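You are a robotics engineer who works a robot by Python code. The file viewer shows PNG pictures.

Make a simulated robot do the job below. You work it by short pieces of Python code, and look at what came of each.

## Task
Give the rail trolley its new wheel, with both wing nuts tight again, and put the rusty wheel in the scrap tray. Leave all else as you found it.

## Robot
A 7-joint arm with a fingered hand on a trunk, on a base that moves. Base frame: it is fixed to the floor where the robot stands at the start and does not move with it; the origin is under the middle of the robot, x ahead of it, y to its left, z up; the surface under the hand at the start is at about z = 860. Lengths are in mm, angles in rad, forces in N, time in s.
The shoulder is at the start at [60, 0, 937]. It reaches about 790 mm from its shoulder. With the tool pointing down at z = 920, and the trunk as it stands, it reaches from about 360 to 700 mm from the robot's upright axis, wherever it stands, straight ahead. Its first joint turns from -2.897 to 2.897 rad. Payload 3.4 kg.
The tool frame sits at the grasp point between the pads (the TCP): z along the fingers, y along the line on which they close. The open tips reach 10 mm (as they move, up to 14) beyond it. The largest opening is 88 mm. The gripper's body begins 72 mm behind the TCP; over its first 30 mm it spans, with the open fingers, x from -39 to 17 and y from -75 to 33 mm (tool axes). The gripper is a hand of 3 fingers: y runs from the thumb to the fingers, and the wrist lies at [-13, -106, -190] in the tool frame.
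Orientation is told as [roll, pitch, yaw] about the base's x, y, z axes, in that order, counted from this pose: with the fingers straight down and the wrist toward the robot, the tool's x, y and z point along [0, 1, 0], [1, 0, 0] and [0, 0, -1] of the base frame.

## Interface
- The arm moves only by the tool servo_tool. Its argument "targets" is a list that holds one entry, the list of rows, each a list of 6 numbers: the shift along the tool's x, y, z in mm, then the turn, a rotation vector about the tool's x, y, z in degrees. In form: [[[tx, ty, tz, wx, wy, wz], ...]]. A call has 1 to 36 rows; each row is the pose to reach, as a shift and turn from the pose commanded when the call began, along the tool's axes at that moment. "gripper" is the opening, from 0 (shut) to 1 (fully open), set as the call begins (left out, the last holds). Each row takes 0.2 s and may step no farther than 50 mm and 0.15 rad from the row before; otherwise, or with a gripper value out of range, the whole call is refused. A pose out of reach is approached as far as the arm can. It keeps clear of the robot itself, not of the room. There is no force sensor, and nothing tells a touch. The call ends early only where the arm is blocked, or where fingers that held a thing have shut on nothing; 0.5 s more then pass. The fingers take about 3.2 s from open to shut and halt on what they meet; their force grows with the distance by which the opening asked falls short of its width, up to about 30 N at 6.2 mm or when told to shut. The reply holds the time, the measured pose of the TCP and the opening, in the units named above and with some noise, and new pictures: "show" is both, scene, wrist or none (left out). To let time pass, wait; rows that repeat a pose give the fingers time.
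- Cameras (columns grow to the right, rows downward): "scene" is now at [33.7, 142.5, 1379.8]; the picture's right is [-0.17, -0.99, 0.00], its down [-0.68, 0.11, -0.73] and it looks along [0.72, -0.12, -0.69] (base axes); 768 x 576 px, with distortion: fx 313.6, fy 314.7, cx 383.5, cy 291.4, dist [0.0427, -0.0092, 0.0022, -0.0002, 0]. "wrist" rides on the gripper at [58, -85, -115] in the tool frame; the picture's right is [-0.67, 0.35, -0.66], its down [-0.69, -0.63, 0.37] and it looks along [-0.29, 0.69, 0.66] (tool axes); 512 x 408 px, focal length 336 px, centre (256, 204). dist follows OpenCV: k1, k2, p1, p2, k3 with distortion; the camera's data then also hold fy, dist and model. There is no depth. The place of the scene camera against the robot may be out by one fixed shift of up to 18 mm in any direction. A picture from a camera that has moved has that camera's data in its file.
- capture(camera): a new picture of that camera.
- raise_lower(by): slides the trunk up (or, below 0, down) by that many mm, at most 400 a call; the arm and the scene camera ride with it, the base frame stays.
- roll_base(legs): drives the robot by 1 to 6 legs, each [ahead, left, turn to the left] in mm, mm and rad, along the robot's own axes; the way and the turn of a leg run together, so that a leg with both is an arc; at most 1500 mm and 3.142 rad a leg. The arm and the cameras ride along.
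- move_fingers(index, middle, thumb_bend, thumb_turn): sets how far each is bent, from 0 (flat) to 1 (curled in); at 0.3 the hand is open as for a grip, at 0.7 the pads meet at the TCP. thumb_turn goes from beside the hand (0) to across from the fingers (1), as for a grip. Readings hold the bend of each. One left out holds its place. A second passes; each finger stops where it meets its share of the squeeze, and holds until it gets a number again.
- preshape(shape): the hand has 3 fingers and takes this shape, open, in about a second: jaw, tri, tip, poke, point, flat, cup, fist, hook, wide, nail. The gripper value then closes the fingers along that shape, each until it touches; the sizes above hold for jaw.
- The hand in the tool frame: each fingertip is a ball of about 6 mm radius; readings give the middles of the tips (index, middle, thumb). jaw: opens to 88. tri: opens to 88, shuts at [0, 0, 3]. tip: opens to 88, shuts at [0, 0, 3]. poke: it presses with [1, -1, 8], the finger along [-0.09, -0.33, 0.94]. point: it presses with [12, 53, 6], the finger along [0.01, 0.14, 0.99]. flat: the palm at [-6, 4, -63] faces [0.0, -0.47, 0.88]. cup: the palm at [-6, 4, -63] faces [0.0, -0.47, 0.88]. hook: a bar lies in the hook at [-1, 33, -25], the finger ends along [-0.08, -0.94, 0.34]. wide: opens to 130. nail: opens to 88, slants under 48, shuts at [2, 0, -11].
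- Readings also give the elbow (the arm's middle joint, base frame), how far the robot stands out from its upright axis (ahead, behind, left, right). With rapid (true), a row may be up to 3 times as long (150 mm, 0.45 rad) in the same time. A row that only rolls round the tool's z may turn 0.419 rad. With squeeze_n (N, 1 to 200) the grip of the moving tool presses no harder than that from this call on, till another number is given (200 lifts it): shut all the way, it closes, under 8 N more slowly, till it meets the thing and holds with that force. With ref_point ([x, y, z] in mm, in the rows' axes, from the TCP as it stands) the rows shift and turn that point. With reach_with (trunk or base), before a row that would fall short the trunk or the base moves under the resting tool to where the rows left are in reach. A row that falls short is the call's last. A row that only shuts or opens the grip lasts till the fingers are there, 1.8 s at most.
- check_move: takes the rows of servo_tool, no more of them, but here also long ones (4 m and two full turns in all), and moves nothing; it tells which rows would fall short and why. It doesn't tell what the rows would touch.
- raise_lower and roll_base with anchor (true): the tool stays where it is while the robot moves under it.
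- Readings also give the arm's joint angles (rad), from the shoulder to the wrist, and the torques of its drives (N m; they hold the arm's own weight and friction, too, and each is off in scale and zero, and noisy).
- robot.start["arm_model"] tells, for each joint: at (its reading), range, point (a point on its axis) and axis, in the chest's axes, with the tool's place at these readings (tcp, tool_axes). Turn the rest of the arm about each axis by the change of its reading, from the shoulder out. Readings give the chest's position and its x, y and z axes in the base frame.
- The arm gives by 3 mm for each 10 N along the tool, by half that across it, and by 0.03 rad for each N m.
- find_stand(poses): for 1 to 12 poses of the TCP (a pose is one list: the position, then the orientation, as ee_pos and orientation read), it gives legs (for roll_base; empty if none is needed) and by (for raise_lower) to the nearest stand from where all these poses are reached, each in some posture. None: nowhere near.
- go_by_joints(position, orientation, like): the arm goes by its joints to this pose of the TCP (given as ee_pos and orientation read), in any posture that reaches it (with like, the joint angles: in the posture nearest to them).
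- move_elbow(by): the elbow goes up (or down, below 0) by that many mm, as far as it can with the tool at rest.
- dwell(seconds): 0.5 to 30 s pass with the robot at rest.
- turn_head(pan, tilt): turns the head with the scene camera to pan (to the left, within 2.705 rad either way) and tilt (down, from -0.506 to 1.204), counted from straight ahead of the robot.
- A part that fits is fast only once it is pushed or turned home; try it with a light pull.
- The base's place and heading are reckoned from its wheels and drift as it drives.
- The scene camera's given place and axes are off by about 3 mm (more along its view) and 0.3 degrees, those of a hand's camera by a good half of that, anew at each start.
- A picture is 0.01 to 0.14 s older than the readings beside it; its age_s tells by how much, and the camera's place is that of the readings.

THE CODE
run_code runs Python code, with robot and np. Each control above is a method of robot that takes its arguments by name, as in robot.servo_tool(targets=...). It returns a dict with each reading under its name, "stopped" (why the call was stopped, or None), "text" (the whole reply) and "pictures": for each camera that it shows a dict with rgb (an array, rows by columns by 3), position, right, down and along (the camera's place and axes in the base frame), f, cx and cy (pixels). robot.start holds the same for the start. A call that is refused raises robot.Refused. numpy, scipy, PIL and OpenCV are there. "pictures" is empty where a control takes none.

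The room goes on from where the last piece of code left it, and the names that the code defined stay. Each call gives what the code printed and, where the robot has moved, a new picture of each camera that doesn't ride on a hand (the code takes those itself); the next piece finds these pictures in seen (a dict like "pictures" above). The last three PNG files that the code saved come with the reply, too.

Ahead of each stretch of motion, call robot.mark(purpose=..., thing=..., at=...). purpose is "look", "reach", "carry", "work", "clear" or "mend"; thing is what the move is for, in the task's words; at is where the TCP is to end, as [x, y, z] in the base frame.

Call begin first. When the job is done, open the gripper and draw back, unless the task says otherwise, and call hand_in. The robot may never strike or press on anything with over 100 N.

Request:
begin()

```text
The code runs in /workdir/runs/start0.
time_s: 0.0
ee_pos: [421.9, -154.0, 1171.6]
orientation: [0.001, 0.0, 0.0]
opening: 87.6
shape: jaw
bend: [0.3, 0.3, 0.3, 0.97]
fingertips: [[5.3, 49.4, 2.1], [-9.5, 50.2, 2.9], [-0.7, -50.2, 0.8]]
joint angles: [0.449, 0.03, -0.134, 1.093, 0.344, 1.463, -0.522]
joint torques: [-0.19, -5.46, 0.03, -4.3, 0.24, -0.34, 0.08]
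elbow: [96.0, -22.2, 1194.4]
trunk travel left (down, up): [-410.0, 180.0]
robot x, y, heading: [-0.3, -0.3, -0.001]
stands out: [486.0, 245.0, 238.0, 237.0]
chest position: [0.4, 0.3, 936.9]
chest axes: [[1.0, 0.0, 0.0005], [0.0, 1.0, -0.0003], [-0.0005, 0.0003, 1.0]]
head pan, tilt: [-0.168, 0.756]
at 0 s; pictures: scene
```

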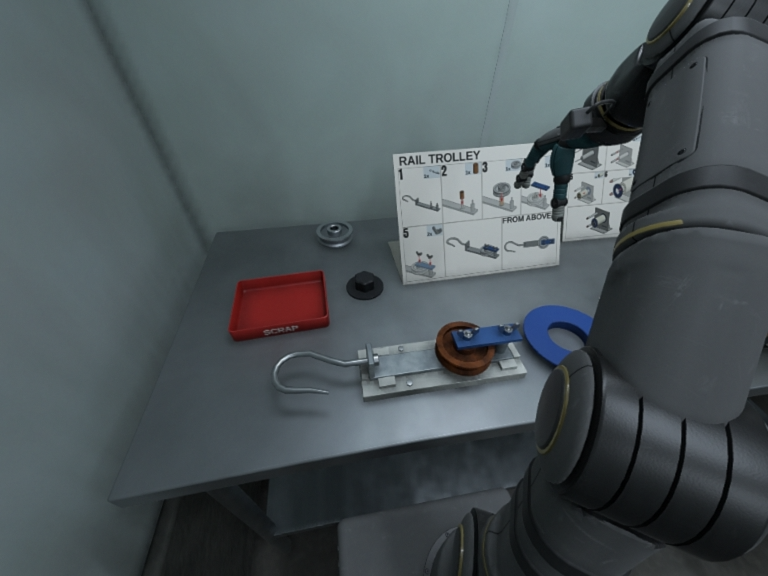

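```python
from PIL import Image
import cv2, json
print(robot.start.keys())
for k,v in robot.start.items():
    if k not in('pictures',): print(k, v)
p=robot.capture(camera='scene')
print(p.keys())
s=p['pictures']['scene']
print({k:v for k,v in s.items() if k!='rgb'})
def crop(pic,box,sc,name):
    im=Image.fromarray(pic['rgb']).crop(box)
    im=im.resize((int(im.width*sc),int(im.height*sc)),Image.LANCZOS); im.save(name)
crop(s,(380,130,660,300),5,'a.png')
crop(s,(260,290,600,420),4,'b.png')
w=robot.capture(camera='wrist')['pictures']['wrist']
print({k:v for k,v in w.items() if k!='rgb'})
crop(w,(0,0,512,408),2,'c.png')
```

```text
dict_keys(['stopped', 'text', 'time_s', 'ee_pos', 'orientation', 'opening', 'shape', 'bend', 'fingertips', 'joint angles', 'joint torques', 'elbow', 'trunk travel left (down, up)', 'robot x, y, heading', 'stands out', 'chest position', 'chest axes', 'head pan, tilt', 'pictures', 'arm_model'])
stopped None
text time_s: 0.0
ee_pos: [421.9, -154.0, 1171.6]
orientation: [0.001, 0.0, 0.0]
opening: 87.6
shape: jaw
bend: [0.3, 0.3, 0.3, 0.97]
fingertips: [[5.3, 49.4, 2.1], [-9.5, 50.2, 2.9], [-0.7, -50.2, 0.8]]
joint angles: [0.449, 0.03, -0.134, 1.093, 0.344, 1.463, -0.522]
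joint torques: [-0.19, -5.46, 0.03, -4.3, 0.24, -0.34, 0.08]
elbow: [96.0, -22.2, 1194.4]
trunk travel left (down, up): [-410.0, 180.0]
robot x, y, heading: [-0.3, -0.3, -0.001]
stands out: [486.0, 245.0, 238.0, 237.0]
chest position: [0.4, 0.3, 936.9]
chest axes: [[1.0, 0.0, 0.0005], [0.0, 1.0, -0.0003], [-0.0005, 0.0003, 1.0]]
head pan, tilt: [-0.168, 0.756]
time_s 0.0
ee_pos [421.9, -154.0, 1171.6]
orientation [0.001, 0.0, 0.0]
opening 87.6
shape jaw
bend [0.3, 0.3, 0.3, 0.97]
fingertips [[5.3, 49.4, 2.1], [-9.5, 50.2, 2.9], [-0.7, -50.2, 0.8]]
joint angles [0.449, 0.03, -0.134, 1.093, 0.344, 1.463, -0.522]
joint torques [-0.19, -5.46, 0.03, -4.3, 0.24, -0.34, 0.08]
elbow [96.0, -22.2, 1194.4]
trunk travel left (down, up) [-410.0, 180.0]
robot x, y, heading [-0.3, -0.3, -0.001]
stands out [486.0, 245.0, 238.0, 237.0]
chest position [0.4, 0.3, 936.9]
chest axes [[1.0, 0.0, 0.0005], [0.0, 1.0, -0.0003], [-0.0005, 0.0003, 1.0]]
head pan, tilt [-0.168, 0.756]
arm_model {'at': [0.4482, 0.0295, -0.13526, 1.09345, 0.34313, 1.46346, -0.52098], 'range': [[-2.86234, 2.86234], [-1.46608, 2.05949], [-2.56563, 2.56563], [0.03491, 2.56563], [-2.86234, 2.86234], [-2.00713, 2.00713], [-3.00197, 3.00197]], 'point': [[60.4, -0.2, -153.2], [60.5, -0.3, 0.3], [62.6, -1.3, 78.4], [96.1, -22.6, 259.6], [158.7, -63.5, 333.5], [317.8, -168.1, 424.8], [359.9, -168.1, 368.9]], 'axis': [[-0.0005, 0.0003, -1.0], [0.4333, 0.9012, 0.0001], [0.0271, -0.0131, 0.9995], [0.5508, 0.8346, -0.004], [0.7534, -0.4951, 0.4327], [0.3978, 0.8672, 0.2996], [0.6013, 0.0002, -0.799]], 'slides': [False, False, False, False, False, False, False], 'tcp': [423.6, -155.3, 235.0], 'tool_axes': [[0.0001, 1.0, 0.0003], [1.0, -0.0001, -0.0006], [-0.0006, 0.0003, -1.0]]}
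dict_keys(['stopped', 'text', 'taken', 'pictures'])
{'position': array([  33.7,  142.5, 1379.8]), 'right': array([-1.665e-01, -9.860e-01,  2.000e-04]), 'down': array([-0.6761,  0.114 , -0.7279]), 'along': array([ 0.7177, -0.1214, -0.6857]), 'f': 313.6, 'cx': 383.5, 'cy': 291.4, 'fy': 314.7, 'dist': array([ 0.0427, -0.0092,  0.0022, -0.0002,  0.    ]), 'model': 'radial', 'age_s': 0.117}
{'position': array([ 337. ,  -96.2, 1287.6]), 'right': array([ 0.3487, -0.6699,  0.6555]), 'down': array([-0.6297, -0.6854, -0.3656]), 'along': array([ 0.6942, -0.2853, -0.6609]), 'f': 336.3, 'cx': 256.0, 'cy': 204.0, 'age_s': 0.118}
at 0 s; pictures: a.png, b.png, c.png
```

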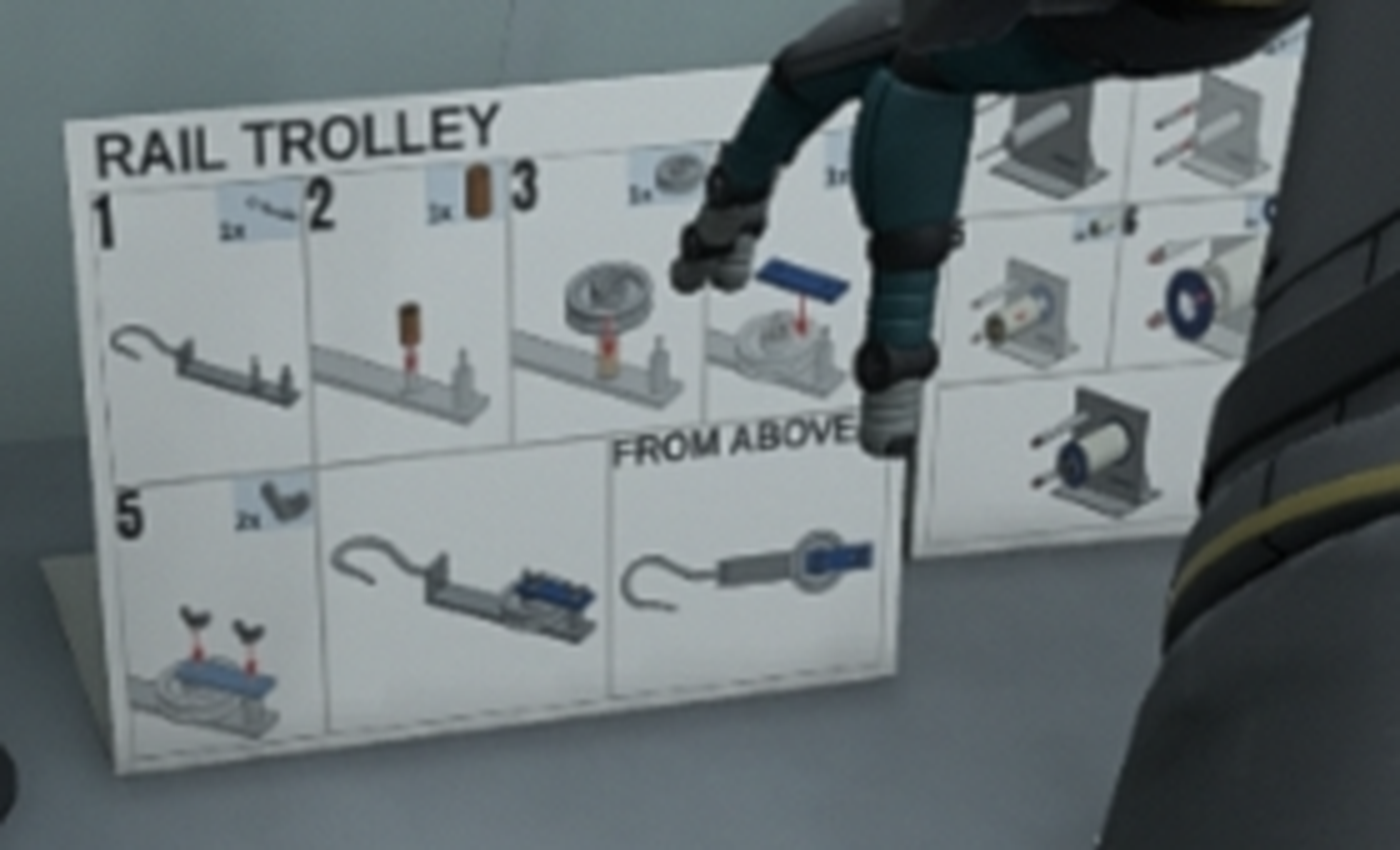

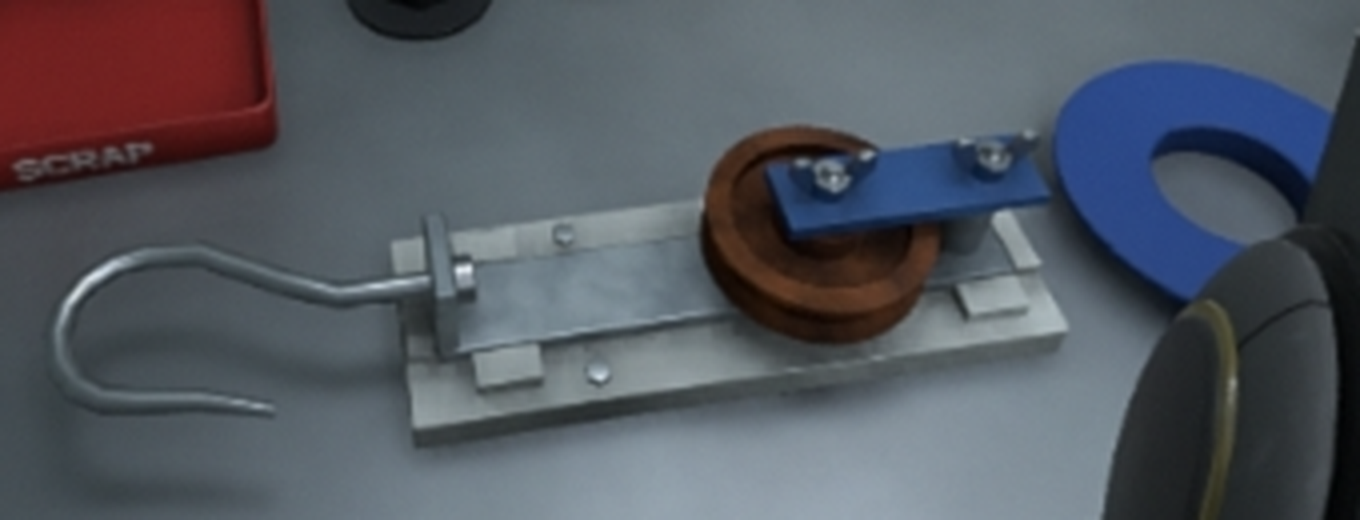

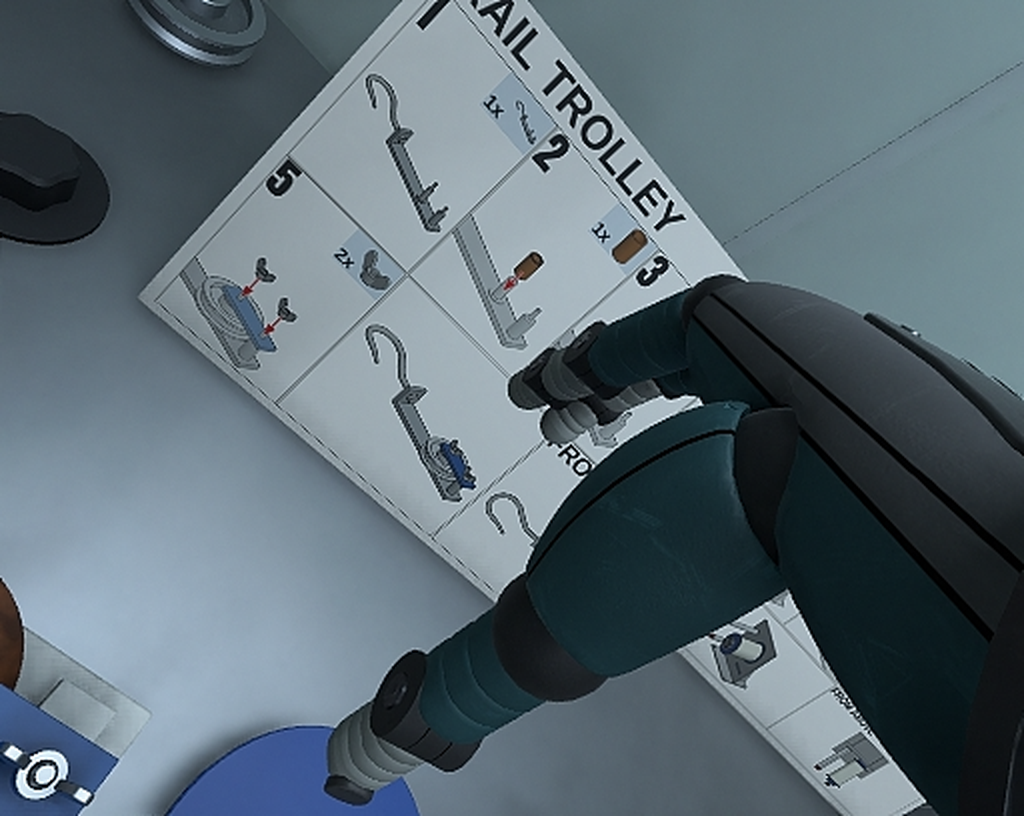

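```python
from scipy.spatial.transform import Rotation as Rot
from scipy.optimize import least_squares
def grab(cam,n=6):
    ps=[robot.capture(camera=cam)['pictures'][cam] for i in range(n)]
    p=dict(ps[-1]); p['rgbf']=np.mean([q['rgb'].astype(np.float32) for q in ps],0); p['rgb']=np.clip(p['rgbf']+.5,0,255).astype(np.uint8)
    for k in('position','right','down','along'): p[k]=np.mean([q[k] for q in ps],0)
    return p
def KD(p):
    K=np.array([[p['f'],0,p['cx']],[0,p.get('fy',p['f']),p['cy']],[0,0,1.]]); D=np.array(p.get('dist',np.zeros(5)),float); return K,D
def ray(p,uv):
    K,D=KD(p); x=cv2.undistortPoints(np.array([[uv]],float),K,D)[0,0]
    d=x[0]*p['right']+x[1]*p['down']+p['along']; return np.array(p['position']),d/np.linalg.norm(d)
def atz(p,uv,z):
    o,d=ray(p,uv); return o+d*(z-o[2])/d[2]
def proj(p,P):
    P=np.atleast_2d(np.array(P,float))-p['position']; C=np.stack([P@p['right'],P@p['down'],P@p['along']],1)
    K,D=KD(p); return cv2.projectPoints(C,np.zeros(3),np.zeros(3),K,D)[0][:,0]
def tri(obs):
    A=np.zeros((3,3));b=np.zeros(3);rs=[ray(p,uv) for p,uv in obs]
    for o,d in rs:
        M=np.eye(3)-np.outer(d,d);A+=M;b+=M@o
    X=np.linalg.solve(A,b); return X,[round(float(np.linalg.norm(np.cross(X-o,d))),2) for o,d in rs]
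from PIL import ImageDraw
def crop(pic,box,sc,name,grid=0,pts=None,gain=1.0,lines=None):
    a=np.clip(pic['rgb'].astype(float)*gain,0,255).astype(np.uint8)
    im=Image.fromarray(a).crop(box)
    im=im.resize((int(im.width*sc),int(im.height*sc)),Image.BICUBIC)
    d=ImageDraw.Draw(im)
    T=lambda u,v:((u-box[0]+.5)*sc,(v-box[1]+.5)*sc)
    if grid:
        for u in range((box[0]//grid+1)*grid,box[2],grid):
            x=T(u,0)[0]; d.line([(x,0),(x,8)],fill='yellow'); d.text((x+2,8),str(u),fill='yellow')
            for v in range((box[1]//grid+1)*grid,box[3],grid):
                y=T(0,v)[1]; d.rectangle([x-.5,y-.5,x+.5,y+.5],fill='yellow')
        for v in range((box[1]//grid+1)*grid,box[3],grid):
            y=T(0,v)[1]; d.line([(0,y),(8,y)],fill='yellow'); d.text((10,y-5),str(v),fill='yellow')
    if pts is not None:
        for u,v in pts:
            x,y=T(u,v); d.ellipse([x-2,y-2,x+2,y+2],fill='red')
    if lines is not None:
        for L in lines: d.line([T(u,v) for u,v in L],fill='lime',width=1)
    im.save(name); return im
np.set_printoptions(precision=2,suppress=True,linewidth=150)
S0=grab('scene',10); W0=grab('wrist',6)
crop(S0,(425,305,545,385),11,'a.png',10,gain=1.4)
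crop(S0,(220,205,400,350),7,'b.png',10,gain=1.4)
crop(W0,(0,280,128,408),8,'c.png',10)
for n,uv,z in [('nutA',(467,333),910),('nutB',(508,328),910),('new',(335,233),875),('tray',(281,303),860),('knob',(365,287),860),('fr',(110,498),860),('fr2',(530,423),860),('bk',(218,233),860)]:
    print(n,atz(S0,uv,z))
```

```text
nutA [385.25 -78.7  910.  ]
nutB [ 384.35 -160.93  910.  ]
new [829.91 151.38 875.  ]
tray [578.98 290.99 860.  ]
knob [600.78  92.61 860.  ]
fr [229.87 495.89 860.  ]
fr2 [ 225.68 -136.18  860.  ]
bk [908.87 492.87 860.  ]
at 0 s; pictures: a.png, b.png, c.png
```

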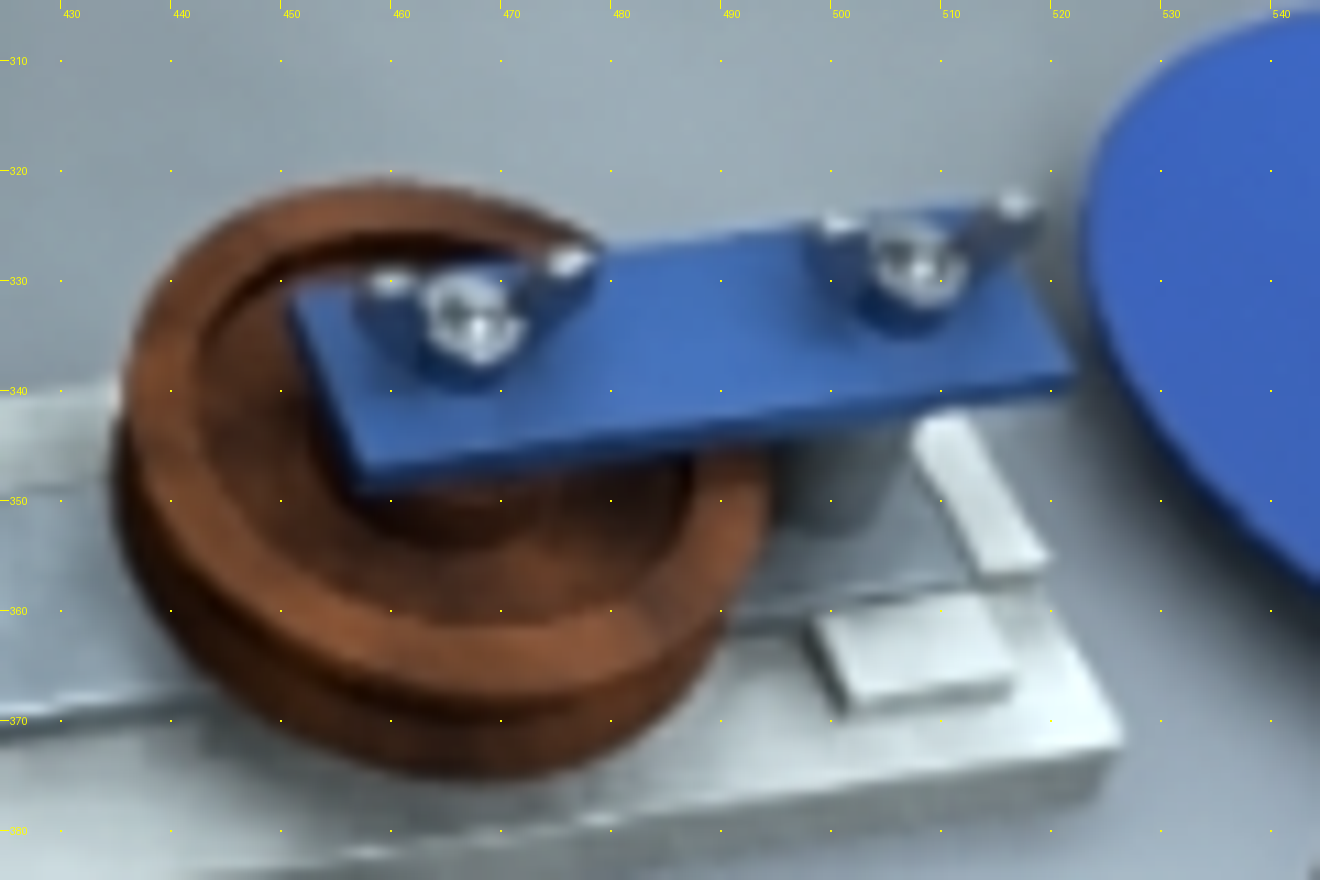

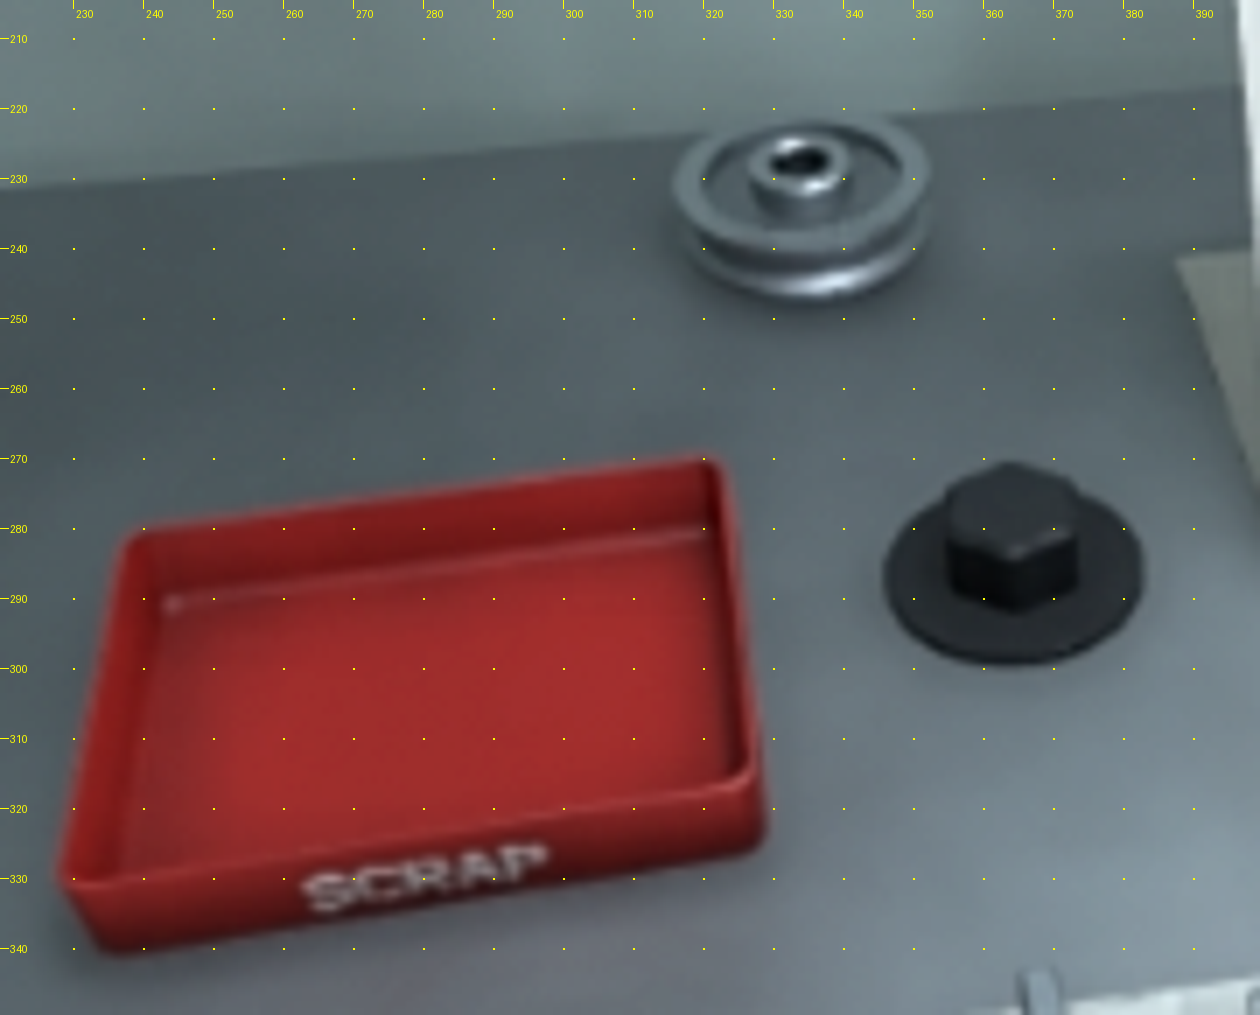

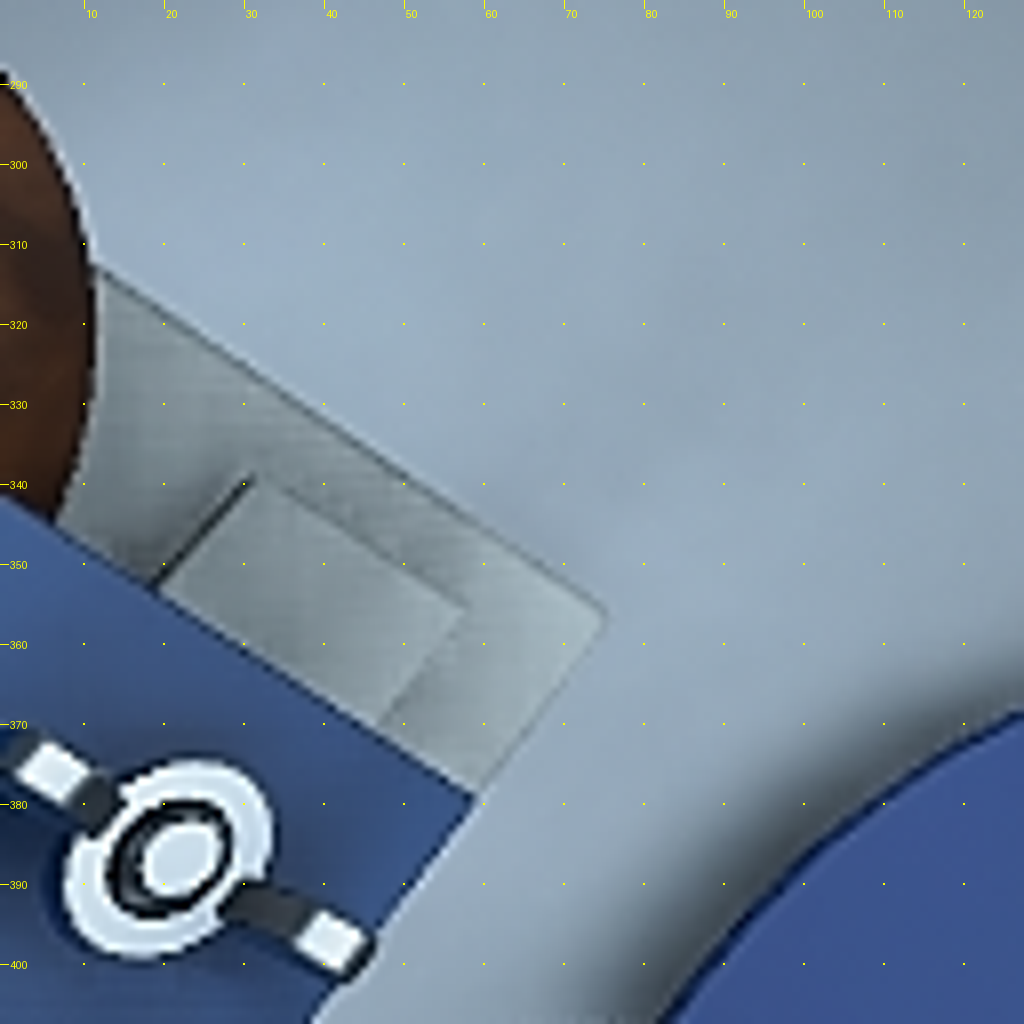

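```python
print('nutB',tri([(S0,(508,328.3)),(W0,(21,386.8))]))
print('wingL',tri([(S0,(500.5,324.5)),(W0,(6,376))]))
print('wingR',tri([(S0,(516.5,323)),(W0,(41,397))]))
crop(W0,(0,0,200,170),6,'a.png',10,gain=1.3)
crop(S0,(380,140,580,300),6,'b.png',10)
AM=robot.start['arm_model']
q0=np.array(AM['at']);RNG=np.array(AM['range']);PT=np.array(AM['point']);AX=np.array(AM['axis']);AX/=np.linalg.norm(AX,axis=1)[:,None]
def fk(q,full=False):
    R=np.eye(3);t=np.zeros(3);pts=[]
    for i in range(7):
        pts.append(R@PT[i]+t)
        Ri=Rot.from_rotvec(AX[i]*(q[i]-q0[i])).as_matrix(); ti=PT[i]-Ri@PT[i]
        t=R@ti+t;R=R@Ri
    P=R@np.array(AM['tcp'])+t; M=R@np.array(AM['tool_axes']).T
    return (P,M,np.array(pts)) if full else (P,M)
R0=np.array([[0,1,0],[1,0,0],[0,0,-1.]]).T
def ori2R(o): return Rot.from_euler('xyz',o).as_matrix()@R0
def R2ori(R): return Rot.from_matrix(R@R0.T).as_euler('xyz')
print(fk(q0,True))
print(R0.T@AX[6], R0.T@(PT[5]-AM['tcp']), R0.T@(PT[6]-AM['tcp']))
```

```text
nutB (array([ 366.61, -146.78,  932.33]), [0.72, 0.72])
wingL (array([ 367.03, -130.18,  945.01]), [1.74, 1.74])
wingR (array([ 367.38, -161.62,  943.05]), [1.78, 1.78])
(array([ 423.6, -155.3,  235. ]), array([[ 0.,  1., -0.],
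       [ 1., -0.,  0.],
       [ 0., -0., -1.]]), array([[  60.4,   -0.2, -153.2],
       [  60.5,   -0.3,    0.3],
       [  62.6,   -1.3,   78.4],
       [  96.1,  -22.6,  259.6],
       [ 158.7,  -63.5,  333.5],
       [ 317.8, -168.1,  424.8],
       [ 359.9, -168.1,  368.9]]))
[0.  0.6 0.8] [ -12.8 -105.8 -189.8] [ -12.8  -63.7 -133.9]
at 0 s; pictures: a.png, b.png
```

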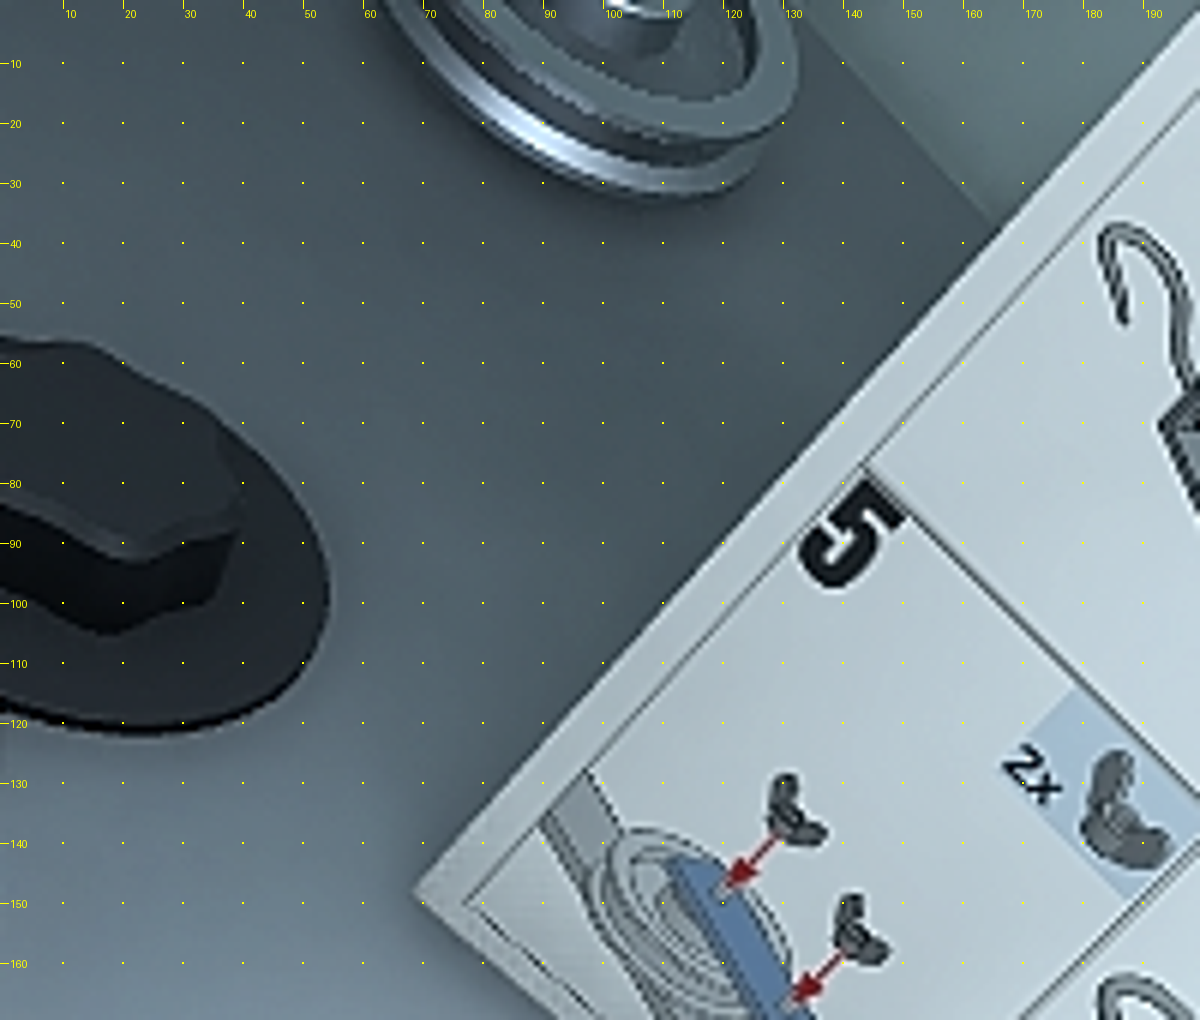

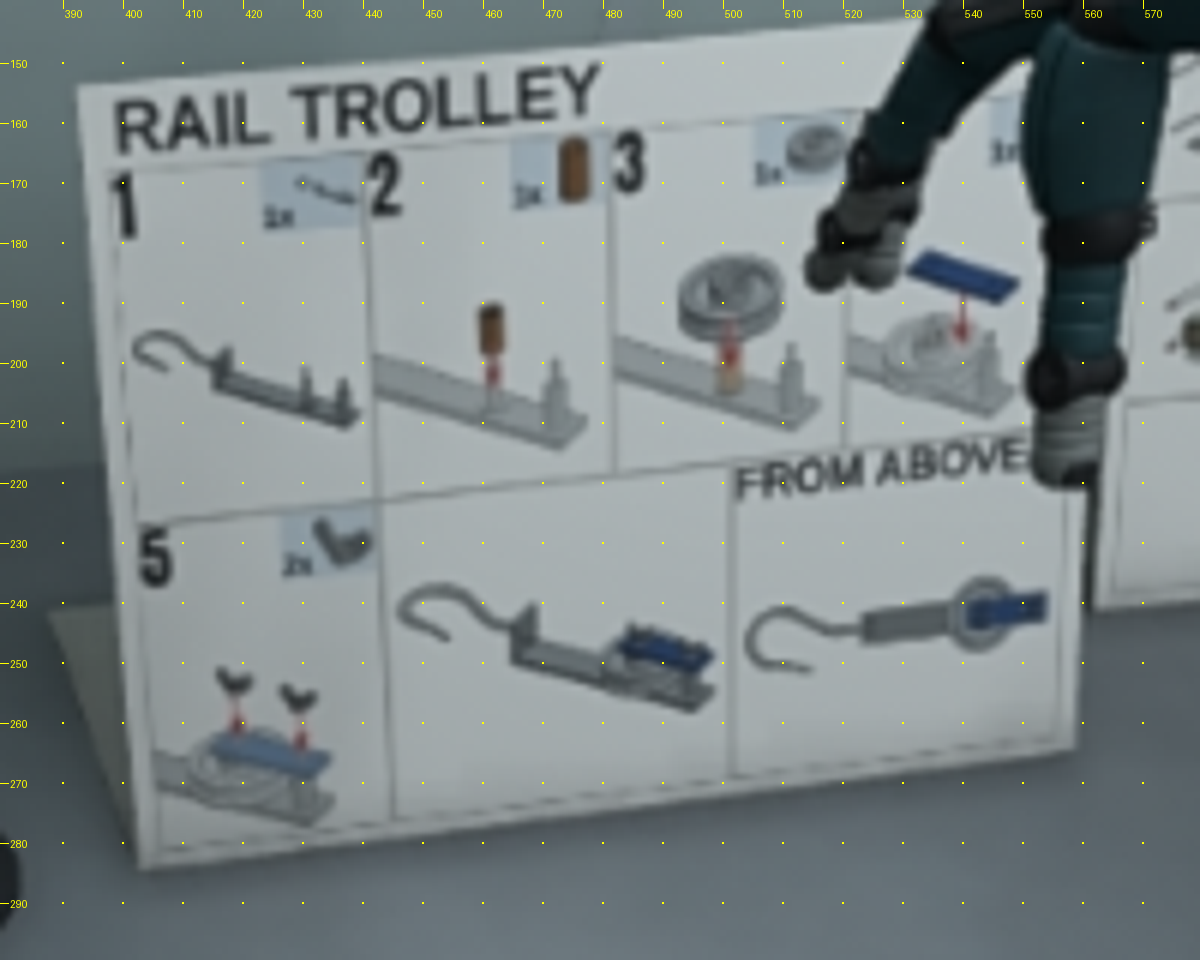

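```python
st=robot.start
Pc=np.array(st['ee_pos']);Rc=ori2R(st['orientation'])
tips=Pc+np.array(st['fingertips'])@Rc.T
crop(S0,(490,140,590,240),10,'a.png',10,pts=proj(S0,tips),gain=1.5)
crop(W0,(130,150,330,408),4,'b.png',10,pts=proj(W0,np.vstack([tips,Pc])),gain=1.3)
print('sheet corner',tri([(S0,(402.5,284.3)),(W0,(68,148))]))
print('5',tri([(S0,(405.5,232)),(W0,(141,88.5))]))
print('hex corner',tri([(S0,(364.5,283.5)),(W0,(-5,83))]))
for uv in [(451,331),(457,347.5),(522,338),(514,322.7)]: print(atz(S0,uv,922))
for uv in [(436,340),(494.5,351),(459,321),(468,367.5)]: print(atz(S0,uv,910))
print(atz(S0,(467.5,333.3),932))
for uv in [(315.7,231),(352.3,229),(334,227.5)]: print(atz(S0,uv,892))
print(robot.find_stand(poses=[[805,151,885,0,0,0.2]]))
print(robot.find_stand(poses=[[367,-147,935,0,0,y] for y in np.linspace(-3.1,3.1,12)]))
```

```text
sheet corner (array([612.67,  -3.83, 844.96]), [1.08, 1.08])
5 (array([676.76, -19.89, 958.96]), [2.02, 2.02])
hex corner (array([593.83,  93.9 , 877.7 ]), [0.11, 0.11])
[385.65 -45.31 922.  ]
[347.78 -43.67 922.  ]
[ 349.23 -167.46  922.  ]
[ 385.87 -170.34  922.  ]
[378.74 -15.62 910.  ]
[ 337.83 -112.63  910.  ]
[416.65 -74.01 910.  ]
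[312.65 -53.03 910.  ]
[367.98 -68.99 932.  ]
[822.28 204.41 892.  ]
[815.82 101.04 892.  ]
[832.37 152.29 892.  ]
{'stopped': None, 'text': 'legs: None\nby: None', 'legs': None, 'by': None, 'pictures': {}}
{'stopped': None, 'text': 'legs: []\nby: 100.0', 'legs': [], 'by': 100.0, 'pictures': {}}
at 0 s; pictures: scene, a.png, b.png
```

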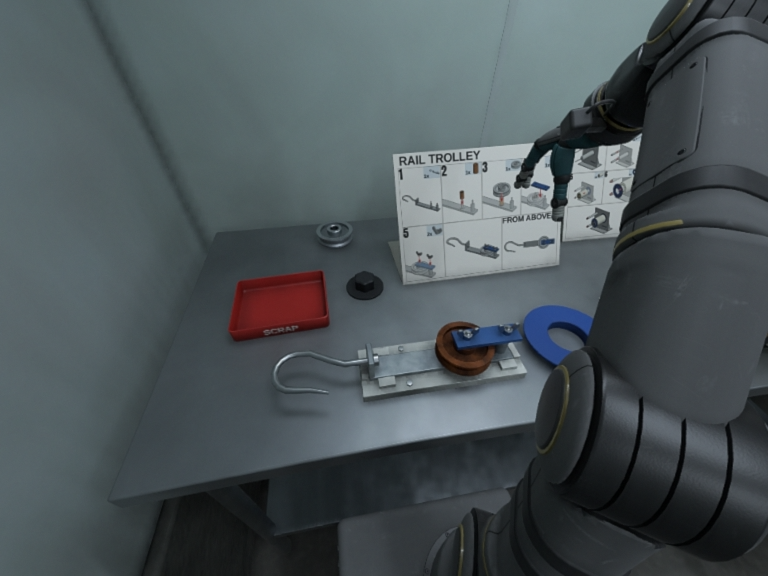

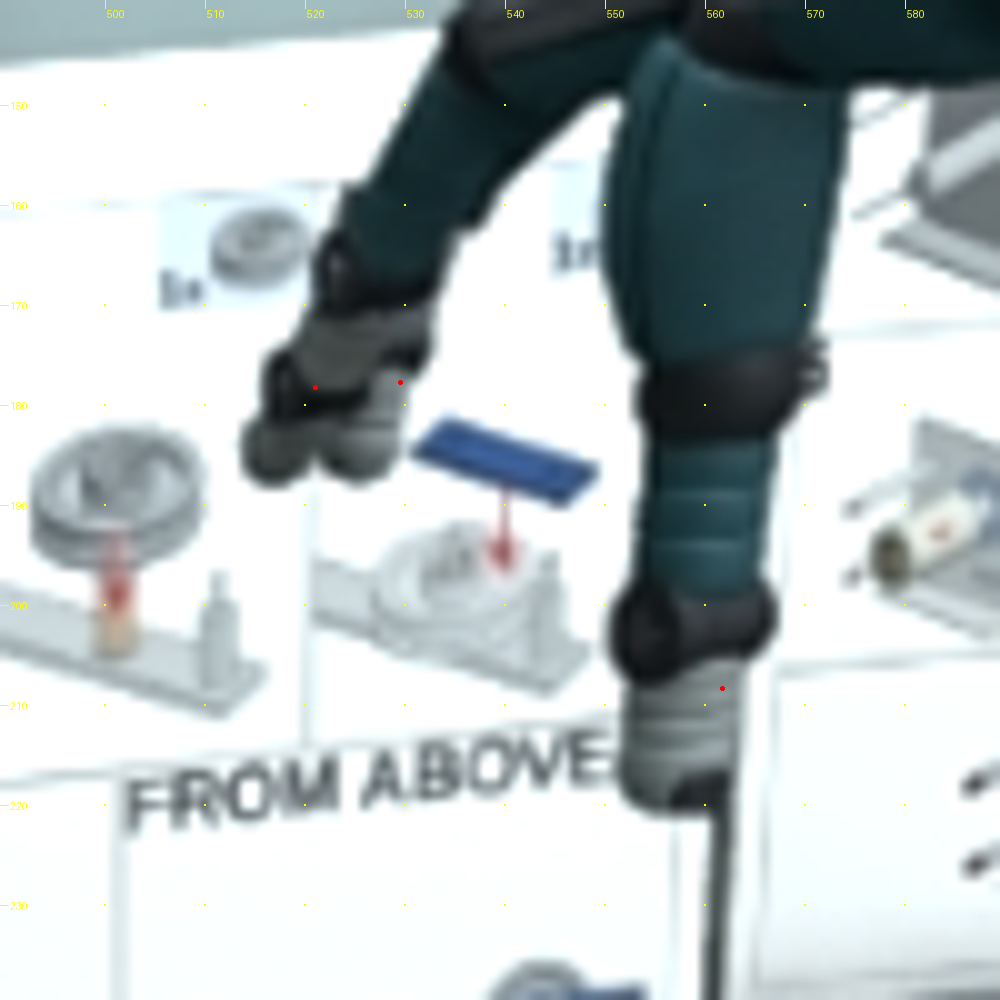

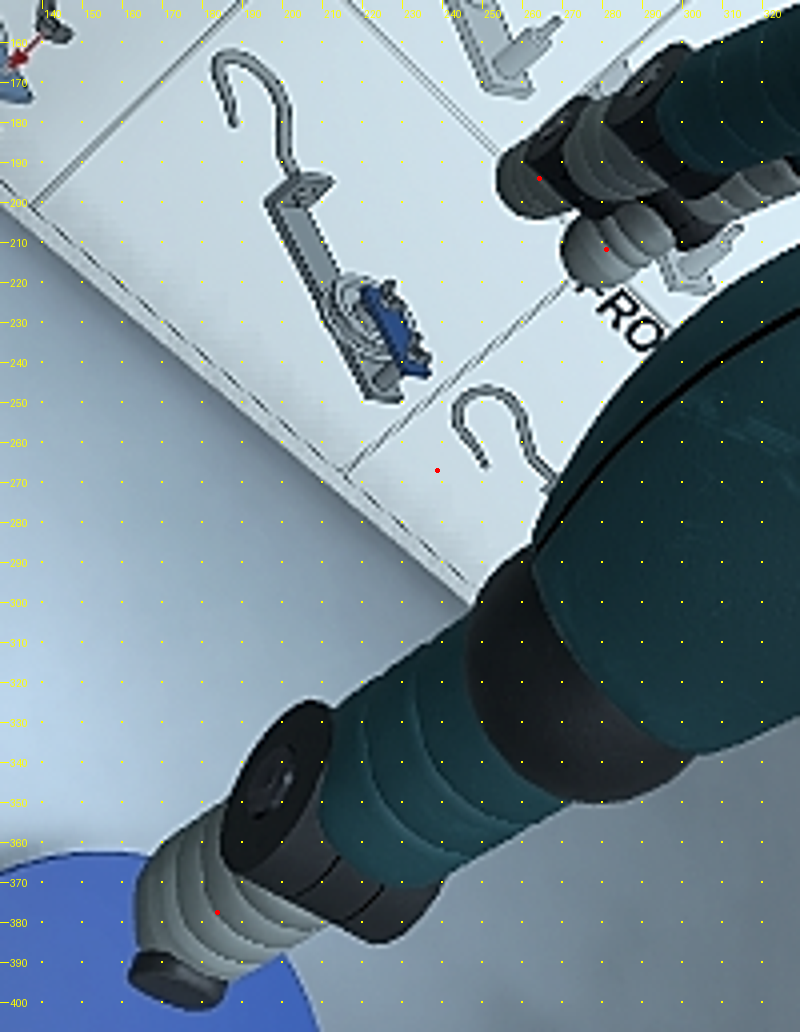

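```python
def shifted(p,d):
    q=dict(p);q['position']=np.array(p['position'])+d;return q
obs=np.array([(517,184.5),(525.3,183.8),(557.5,215.3)])
def res(d):
    s=shifted(S0,d)
    r=list((proj(s,tips)-obs).ravel())
    X=atz(W0,(68,148),860); r+=list(0.5*(proj(s,X)[0]-(402.5,284.3)))
    r+=list(d*0.03)
    return r
f=least_squares(res,np.zeros(3));print(f.x,f.fun);SD=f.x
s=shifted(S0,SD)
print('nutB',tri([(s,(508,328.3)),(W0,(21,386.8))]))
print('sheet corner',tri([(s,(402.5,284.3)),(W0,(68,148))]))
print('new',atz(s,(334,227.5),895),atz(W0,(106,-3),895))
for x in (780,810,830):
  for pit in (0,-0.2,-0.4,-0.6,-0.8):
    print(x,pit,robot.find_stand(poses=[[x,151,885,0,pit,0.2]])['text'].replace('\n',' '))
```

```text
[ 3.18 -5.36  7.96] [ 0.2  -0.16  0.42  0.05 -0.48 -0.02 -0.17  0.39  0.1  -0.16  0.24]
nutB (array([ 364.42, -145.6 ,  948.58]), [0.72, 0.72])
sheet corner (array([602.16,  -6.81, 863.98]), [0.39, 0.39])
new [843.67 147.03 895.  ] [836.36 138.51 895.  ]
780 0 legs: None by: None
780 -0.2 legs: None by: None
780 -0.4 legs: None by: None
780 -0.6 legs: [[0.0, 75.0, 0.0]] by: 0.0
780 -0.8 legs: [[0.0, 75.0, 0.0]] by: 0.0
810 0 legs: None by: None
810 -0.2 legs: None by: None
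810 -0.4 legs: None by: None
810 -0.6 legs: None by: None
810 -0.8 legs: None by: None
830 0 legs: None by: None
830 -0.2 legs: None by: None
830 -0.4 legs: None by: None
830 -0.6 legs: None by: None
830 -0.8 legs: None by: None
at 0 s; pictures: scene
```

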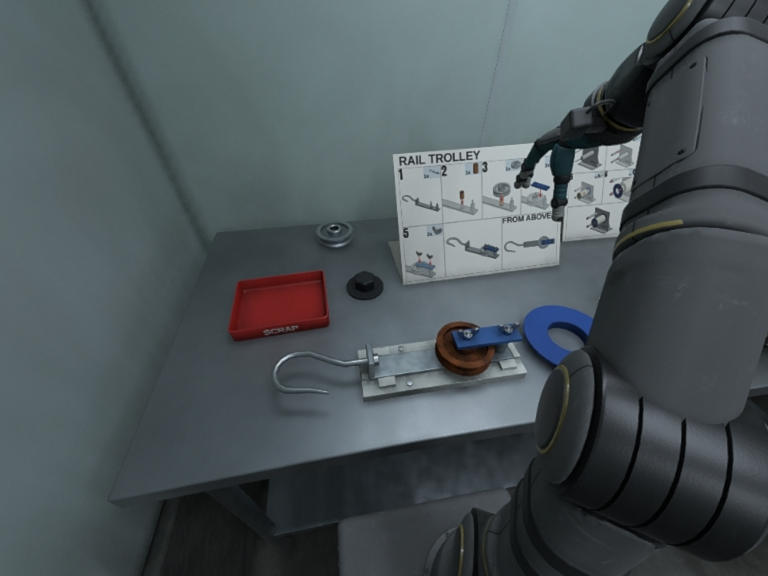

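```python
s=shifted(S0,SD)
crop(S0,(100,400,560,576),3,'a.png',20,gain=2.2)
for z in (0,100,150,200,250,300,350,400):
    print(z,atz(s,(338,525),z),atz(s,(345,517),z),atz(s,(505,490),z),'shelf',atz(s,(275,532),z),atz(s,(268,485),z))
for uv in [(110,498),(300,465),(530,423),(218,233),(390,218)]: print(atz(s,uv,860))
print(np.linalg.norm(PT[3]-PT[1]),np.linalg.norm(PT[5]-PT[3]))
for e in (0.035,0.1,0.2,0.3,0.4,0.6):
    q=q0.copy();q[3]=e;P,M,pts=fk(q,True);print(e,np.linalg.norm(pts[5]-pts[1]))
for x in (700,720,740,760,780):
  print(x,robot.find_stand(poses=[[x,141,890,0,0,0.0]])['text'].replace('\n',' '))
```

```text
0 [325.1  252.44   0.  ] [343.75 226.21   0.  ] [ 328.14 -382.81    0.  ] shelf [344.41 471.06   0.  ] [495.54 510.87  -0.  ]
100 [304.33 244.14 100.  ] [321.64 219.79 100.  ] [ 307.15 -345.34  100.  ] shelf [322.25 447.   100.  ] [462.49 483.94 100.  ]
150 [293.94 239.98 150.  ] [310.58 216.58 150.  ] [ 296.66 -326.61  150.  ] shelf [311.17 434.97 150.  ] [445.97 470.47 150.  ]
200 [283.56 235.83 200.  ] [299.53 213.37 200.  ] [ 286.16 -307.88  200.  ] shelf [300.09 422.94 200.  ] [429.44 457.01 200.  ]
250 [273.18 231.67 250.  ] [288.47 210.16 250.  ] [ 275.67 -289.14  250.  ] shelf [289.01 410.9  250.  ] [412.92 443.54 250.  ]
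300 [262.79 227.52 300.  ] [277.41 206.95 300.  ] [ 265.18 -270.41  300.  ] shelf [277.93 398.87 300.  ] [396.39 430.08 300.  ]
350 [252.41 223.36 350.  ] [266.36 203.74 350.  ] [ 254.68 -251.68  350.  ] shelf [266.85 386.84 350.  ] [379.87 416.61 350.  ]
400 [242.02 219.21 400.  ] [255.3  200.53 400.  ] [ 244.19 -232.94  400.  ] shelf [255.77 374.81 400.  ] [363.34 403.15 400.  ]
[236.06 495.94 860.  ]
[229.89 234.13 860.  ]
[ 231.8  -145.82  860.  ]
[925.46 492.88 860.  ]
[928.49 -35.08 860.  ]
262.6806806752259 312.4294800430971
0.035 572.1037867414177
0.1 573.7050602844889
0.2 574.9939334874505
0.3 574.8563908488043
0.4 573.2927838984439
0.6 565.9070018522001
700 legs: [[0.0, 75.0, 0.0]] by: 100.0
720 legs: None by: None
740 legs: None by: None
760 legs: None by: None
780 legs: None by: None
at 0 s; pictures: scene, a.png
```

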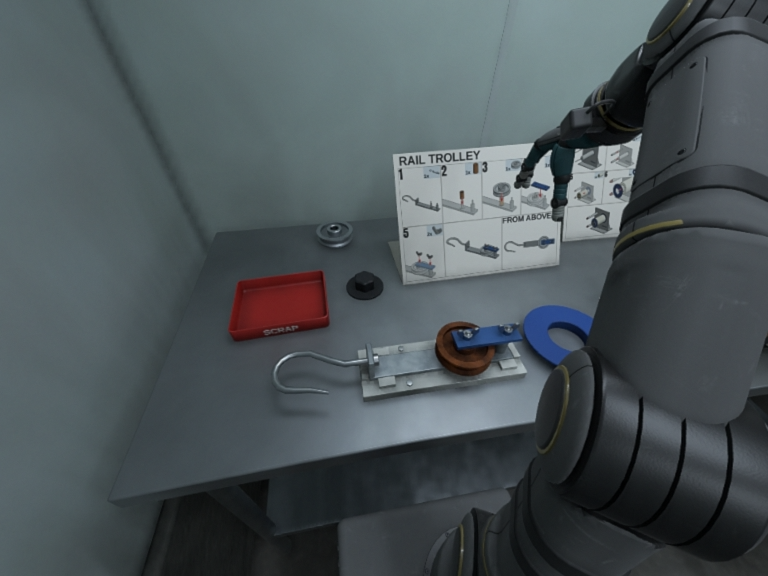

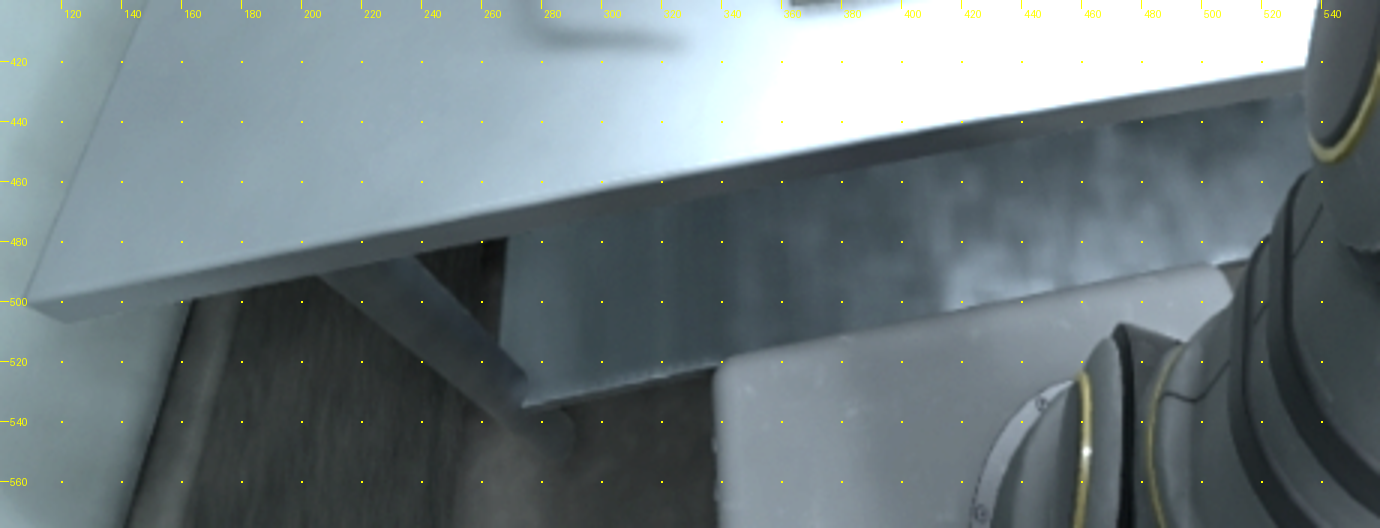

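```python
CMD={'P':np.array(st['ee_pos']),'R':ori2R([0,0,0])}
LAST=dict(st)
def Ryaw(deg): return ori2R([0,0,np.radians(deg)])
def torow(P,R,P0=None,R0_=None):
    P0=CMD['P'] if P0 is None else P0; R0_=CMD['R'] if R0_ is None else R0_
    return [float(v) for v in list(R0_.T@(np.array(P)-P0))+list(np.degrees(Rot.from_matrix(R0_.T@R).as_rotvec()))]
def chk(poses):
    return robot.check_move(targets=[[torow(P,R) for P,R in poses]])['text']
for N in ([364.5,-145.6,947],[365.5,-70,947]):
    for sg in (1,-1):
        print(N,sg,chk([(N,Ryaw(sg*a)) for a in range(0,180,15)]))
```

```text
[364.5, -145.6, 947] 1 would fall short: row 12 (row 12: joint 6, 7 at its end (1 is at the shoulder); short by 2.0 mm and 0.279 rad; another posture of the arm reaches the last pose; with reach_with the robot looks for a place from which the rows are in reach)
fingertips at the last pose, as now bent (base frame): [[317.0, -139.0, 945.0], [320.0, -125.0, 944.0], [414.0, -160.0, 946.0]]
[364.5, -145.6, 947] -1 every row is in reach
fingertips at the last pose, as now bent (base frame): [[320.0, -164.0, 945.0], [315.0, -151.0, 944.0], [414.0, -134.0, 946.0]]
[365.5, -70, 947] 1 every row is in reach
fingertips at the last pose, as now bent (base frame): [[318.0, -63.0, 945.0], [321.0, -49.0, 944.0], [415.0, -84.0, 946.0]]
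[365.5, -70, 947] -1 every row is in reach
fingertips at the last pose, as now bent (base frame): [[321.0, -89.0, 945.0], [316.0, -75.0, 944.0], [415.0, -58.0, 946.0]]
at 0 s; pictures: scene
```

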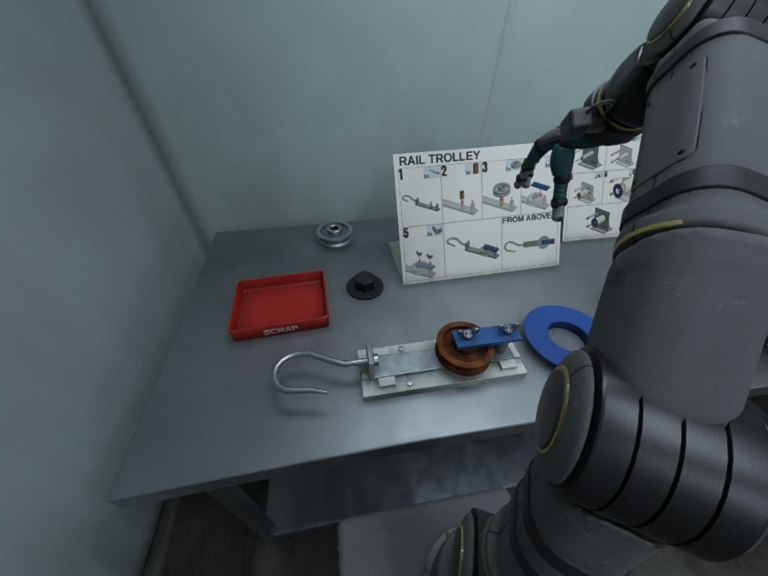

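```python
from scipy.spatial.transform import Slerp
LOG=[]
def show(r):
    print('t',r['time_s'],'pos',r['ee_pos'],'ori',np.degrees(r['orientation']),'open',r['opening'],'stop',r['stopped'],'| cmd',CMD['P'],np.degrees(R2ori(CMD['R'])))
def send(poses,grip=None,quiet=False,**kw):
    global LAST
    a=dict(targets=[[torow(P,R) for P,R in poses]],**kw)
    if grip is not None: a['gripper']=float(grip)
    r=robot.servo_tool(**a)
    CMD['P']=np.array(poses[-1][0],float);CMD['R']=poses[-1][1]
    LAST=r;LOG.append((dict(CMD),r))
    if not quiet: show(r)
    if r['stopped']: print(r['text']); raise RuntimeError('stopped')
    return r
def seg(P0,Ra,P1,Rb,v=35,w=0.13,n=None,ease=True):
    P0=np.array(P0,float);P1=np.array(P1,float)
    rv=Rot.from_matrix(Ra.T@Rb).as_rotvec()
    k=1.35 if ease else 1
    if n is None: n=max(1,int(np.ceil(k*np.linalg.norm(P1-P0)/v)),int(np.ceil(k*np.linalg.norm(rv)/w)))
    out=[]
    for i in range(1,n+1):
        t=i/n
        if ease: t=t-0.35*np.sin(2*np.pi*t)/(2*np.pi)
        out.append((P0+(P1-P0)*t,Ra@Rot.from_rotvec(rv*t).as_matrix()))
    return out
def go(P,R=None,grip=None,v=40,w=0.14,n=None,**kw):
    R=CMD['R'] if R is None else (Ryaw(R) if np.isscalar(R) else R)
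    return send(seg(CMD['P'],CMD['R'],P,R,v,w,n),grip,**kw)
VIEWS={}
def wrist(name,n=4):
    p=grab('wrist',n);p['tcp']=np.array(LAST['ee_pos']);p['ori']=np.array(LAST['orientation']);p['tips']=np.array(LAST['fingertips']);p['cmd']=dict(CMD);VIEWS[name]=p;return p
W0['tcp']=np.array(st['ee_pos']);W0['ori']=np.array(st['orientation']);W0['tips']=np.array(st['fingertips']);VIEWS['w0']=W0
robot.mark(purpose='reach',thing='right wing nut',at=[364.5,-145.6,955])
r=go([372,-147,1020],-30,grip=0.68)
print(r['text'])
W1=wrist('w1');crop(W1,(0,0,512,408),2.5,'a.png',20)
```

```text
t 2.2 pos [371.3, -148.8, 1022.3] ori [  0.06  -0.23 -29.97] open 59.4 stop None | cmd [ 372. -147. 1020.] [  0.   0. -30.]
time_s: 2.2
ee_pos: [371.3, -148.8, 1022.3]
orientation: [0.001, -0.004, -0.523]
opening: 59.4
shape: jaw
bend: [0.43, 0.43, 0.44, 0.99]
fingertips: [[4.1, 33.9, 4.4], [-8.9, 35.7, 2.8], [-0.1, -37.6, 2.2]]
joint angles: [0.525, -0.412, 0.045, 2.023, -0.014, 0.885, 0.051]
joint torques: [-0.27, -2.11, -0.2, -5.46, 0.01, -0.36, 0.06]
elbow: [-1.1, 38.7, 1185.4]
joints allow a turn about the tool's z of: [1.92, -2.094]
trunk travel left (down, up): [-410.0, 180.0]
robot x, y, heading: [-0.3, -0.3, -0.001]
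stands out: [422.0, 245.0, 239.0, 237.0]
chest position: [0.2, 0.4, 936.9]
chest axes: [[1.0, 0.0, 0.0007], [0.0, 1.0, -0.0005], [-0.0007, 0.0005, 1.0]]
head pan, tilt: [-0.168, 0.756]
at 2 s; pictures: scene, a.png
```

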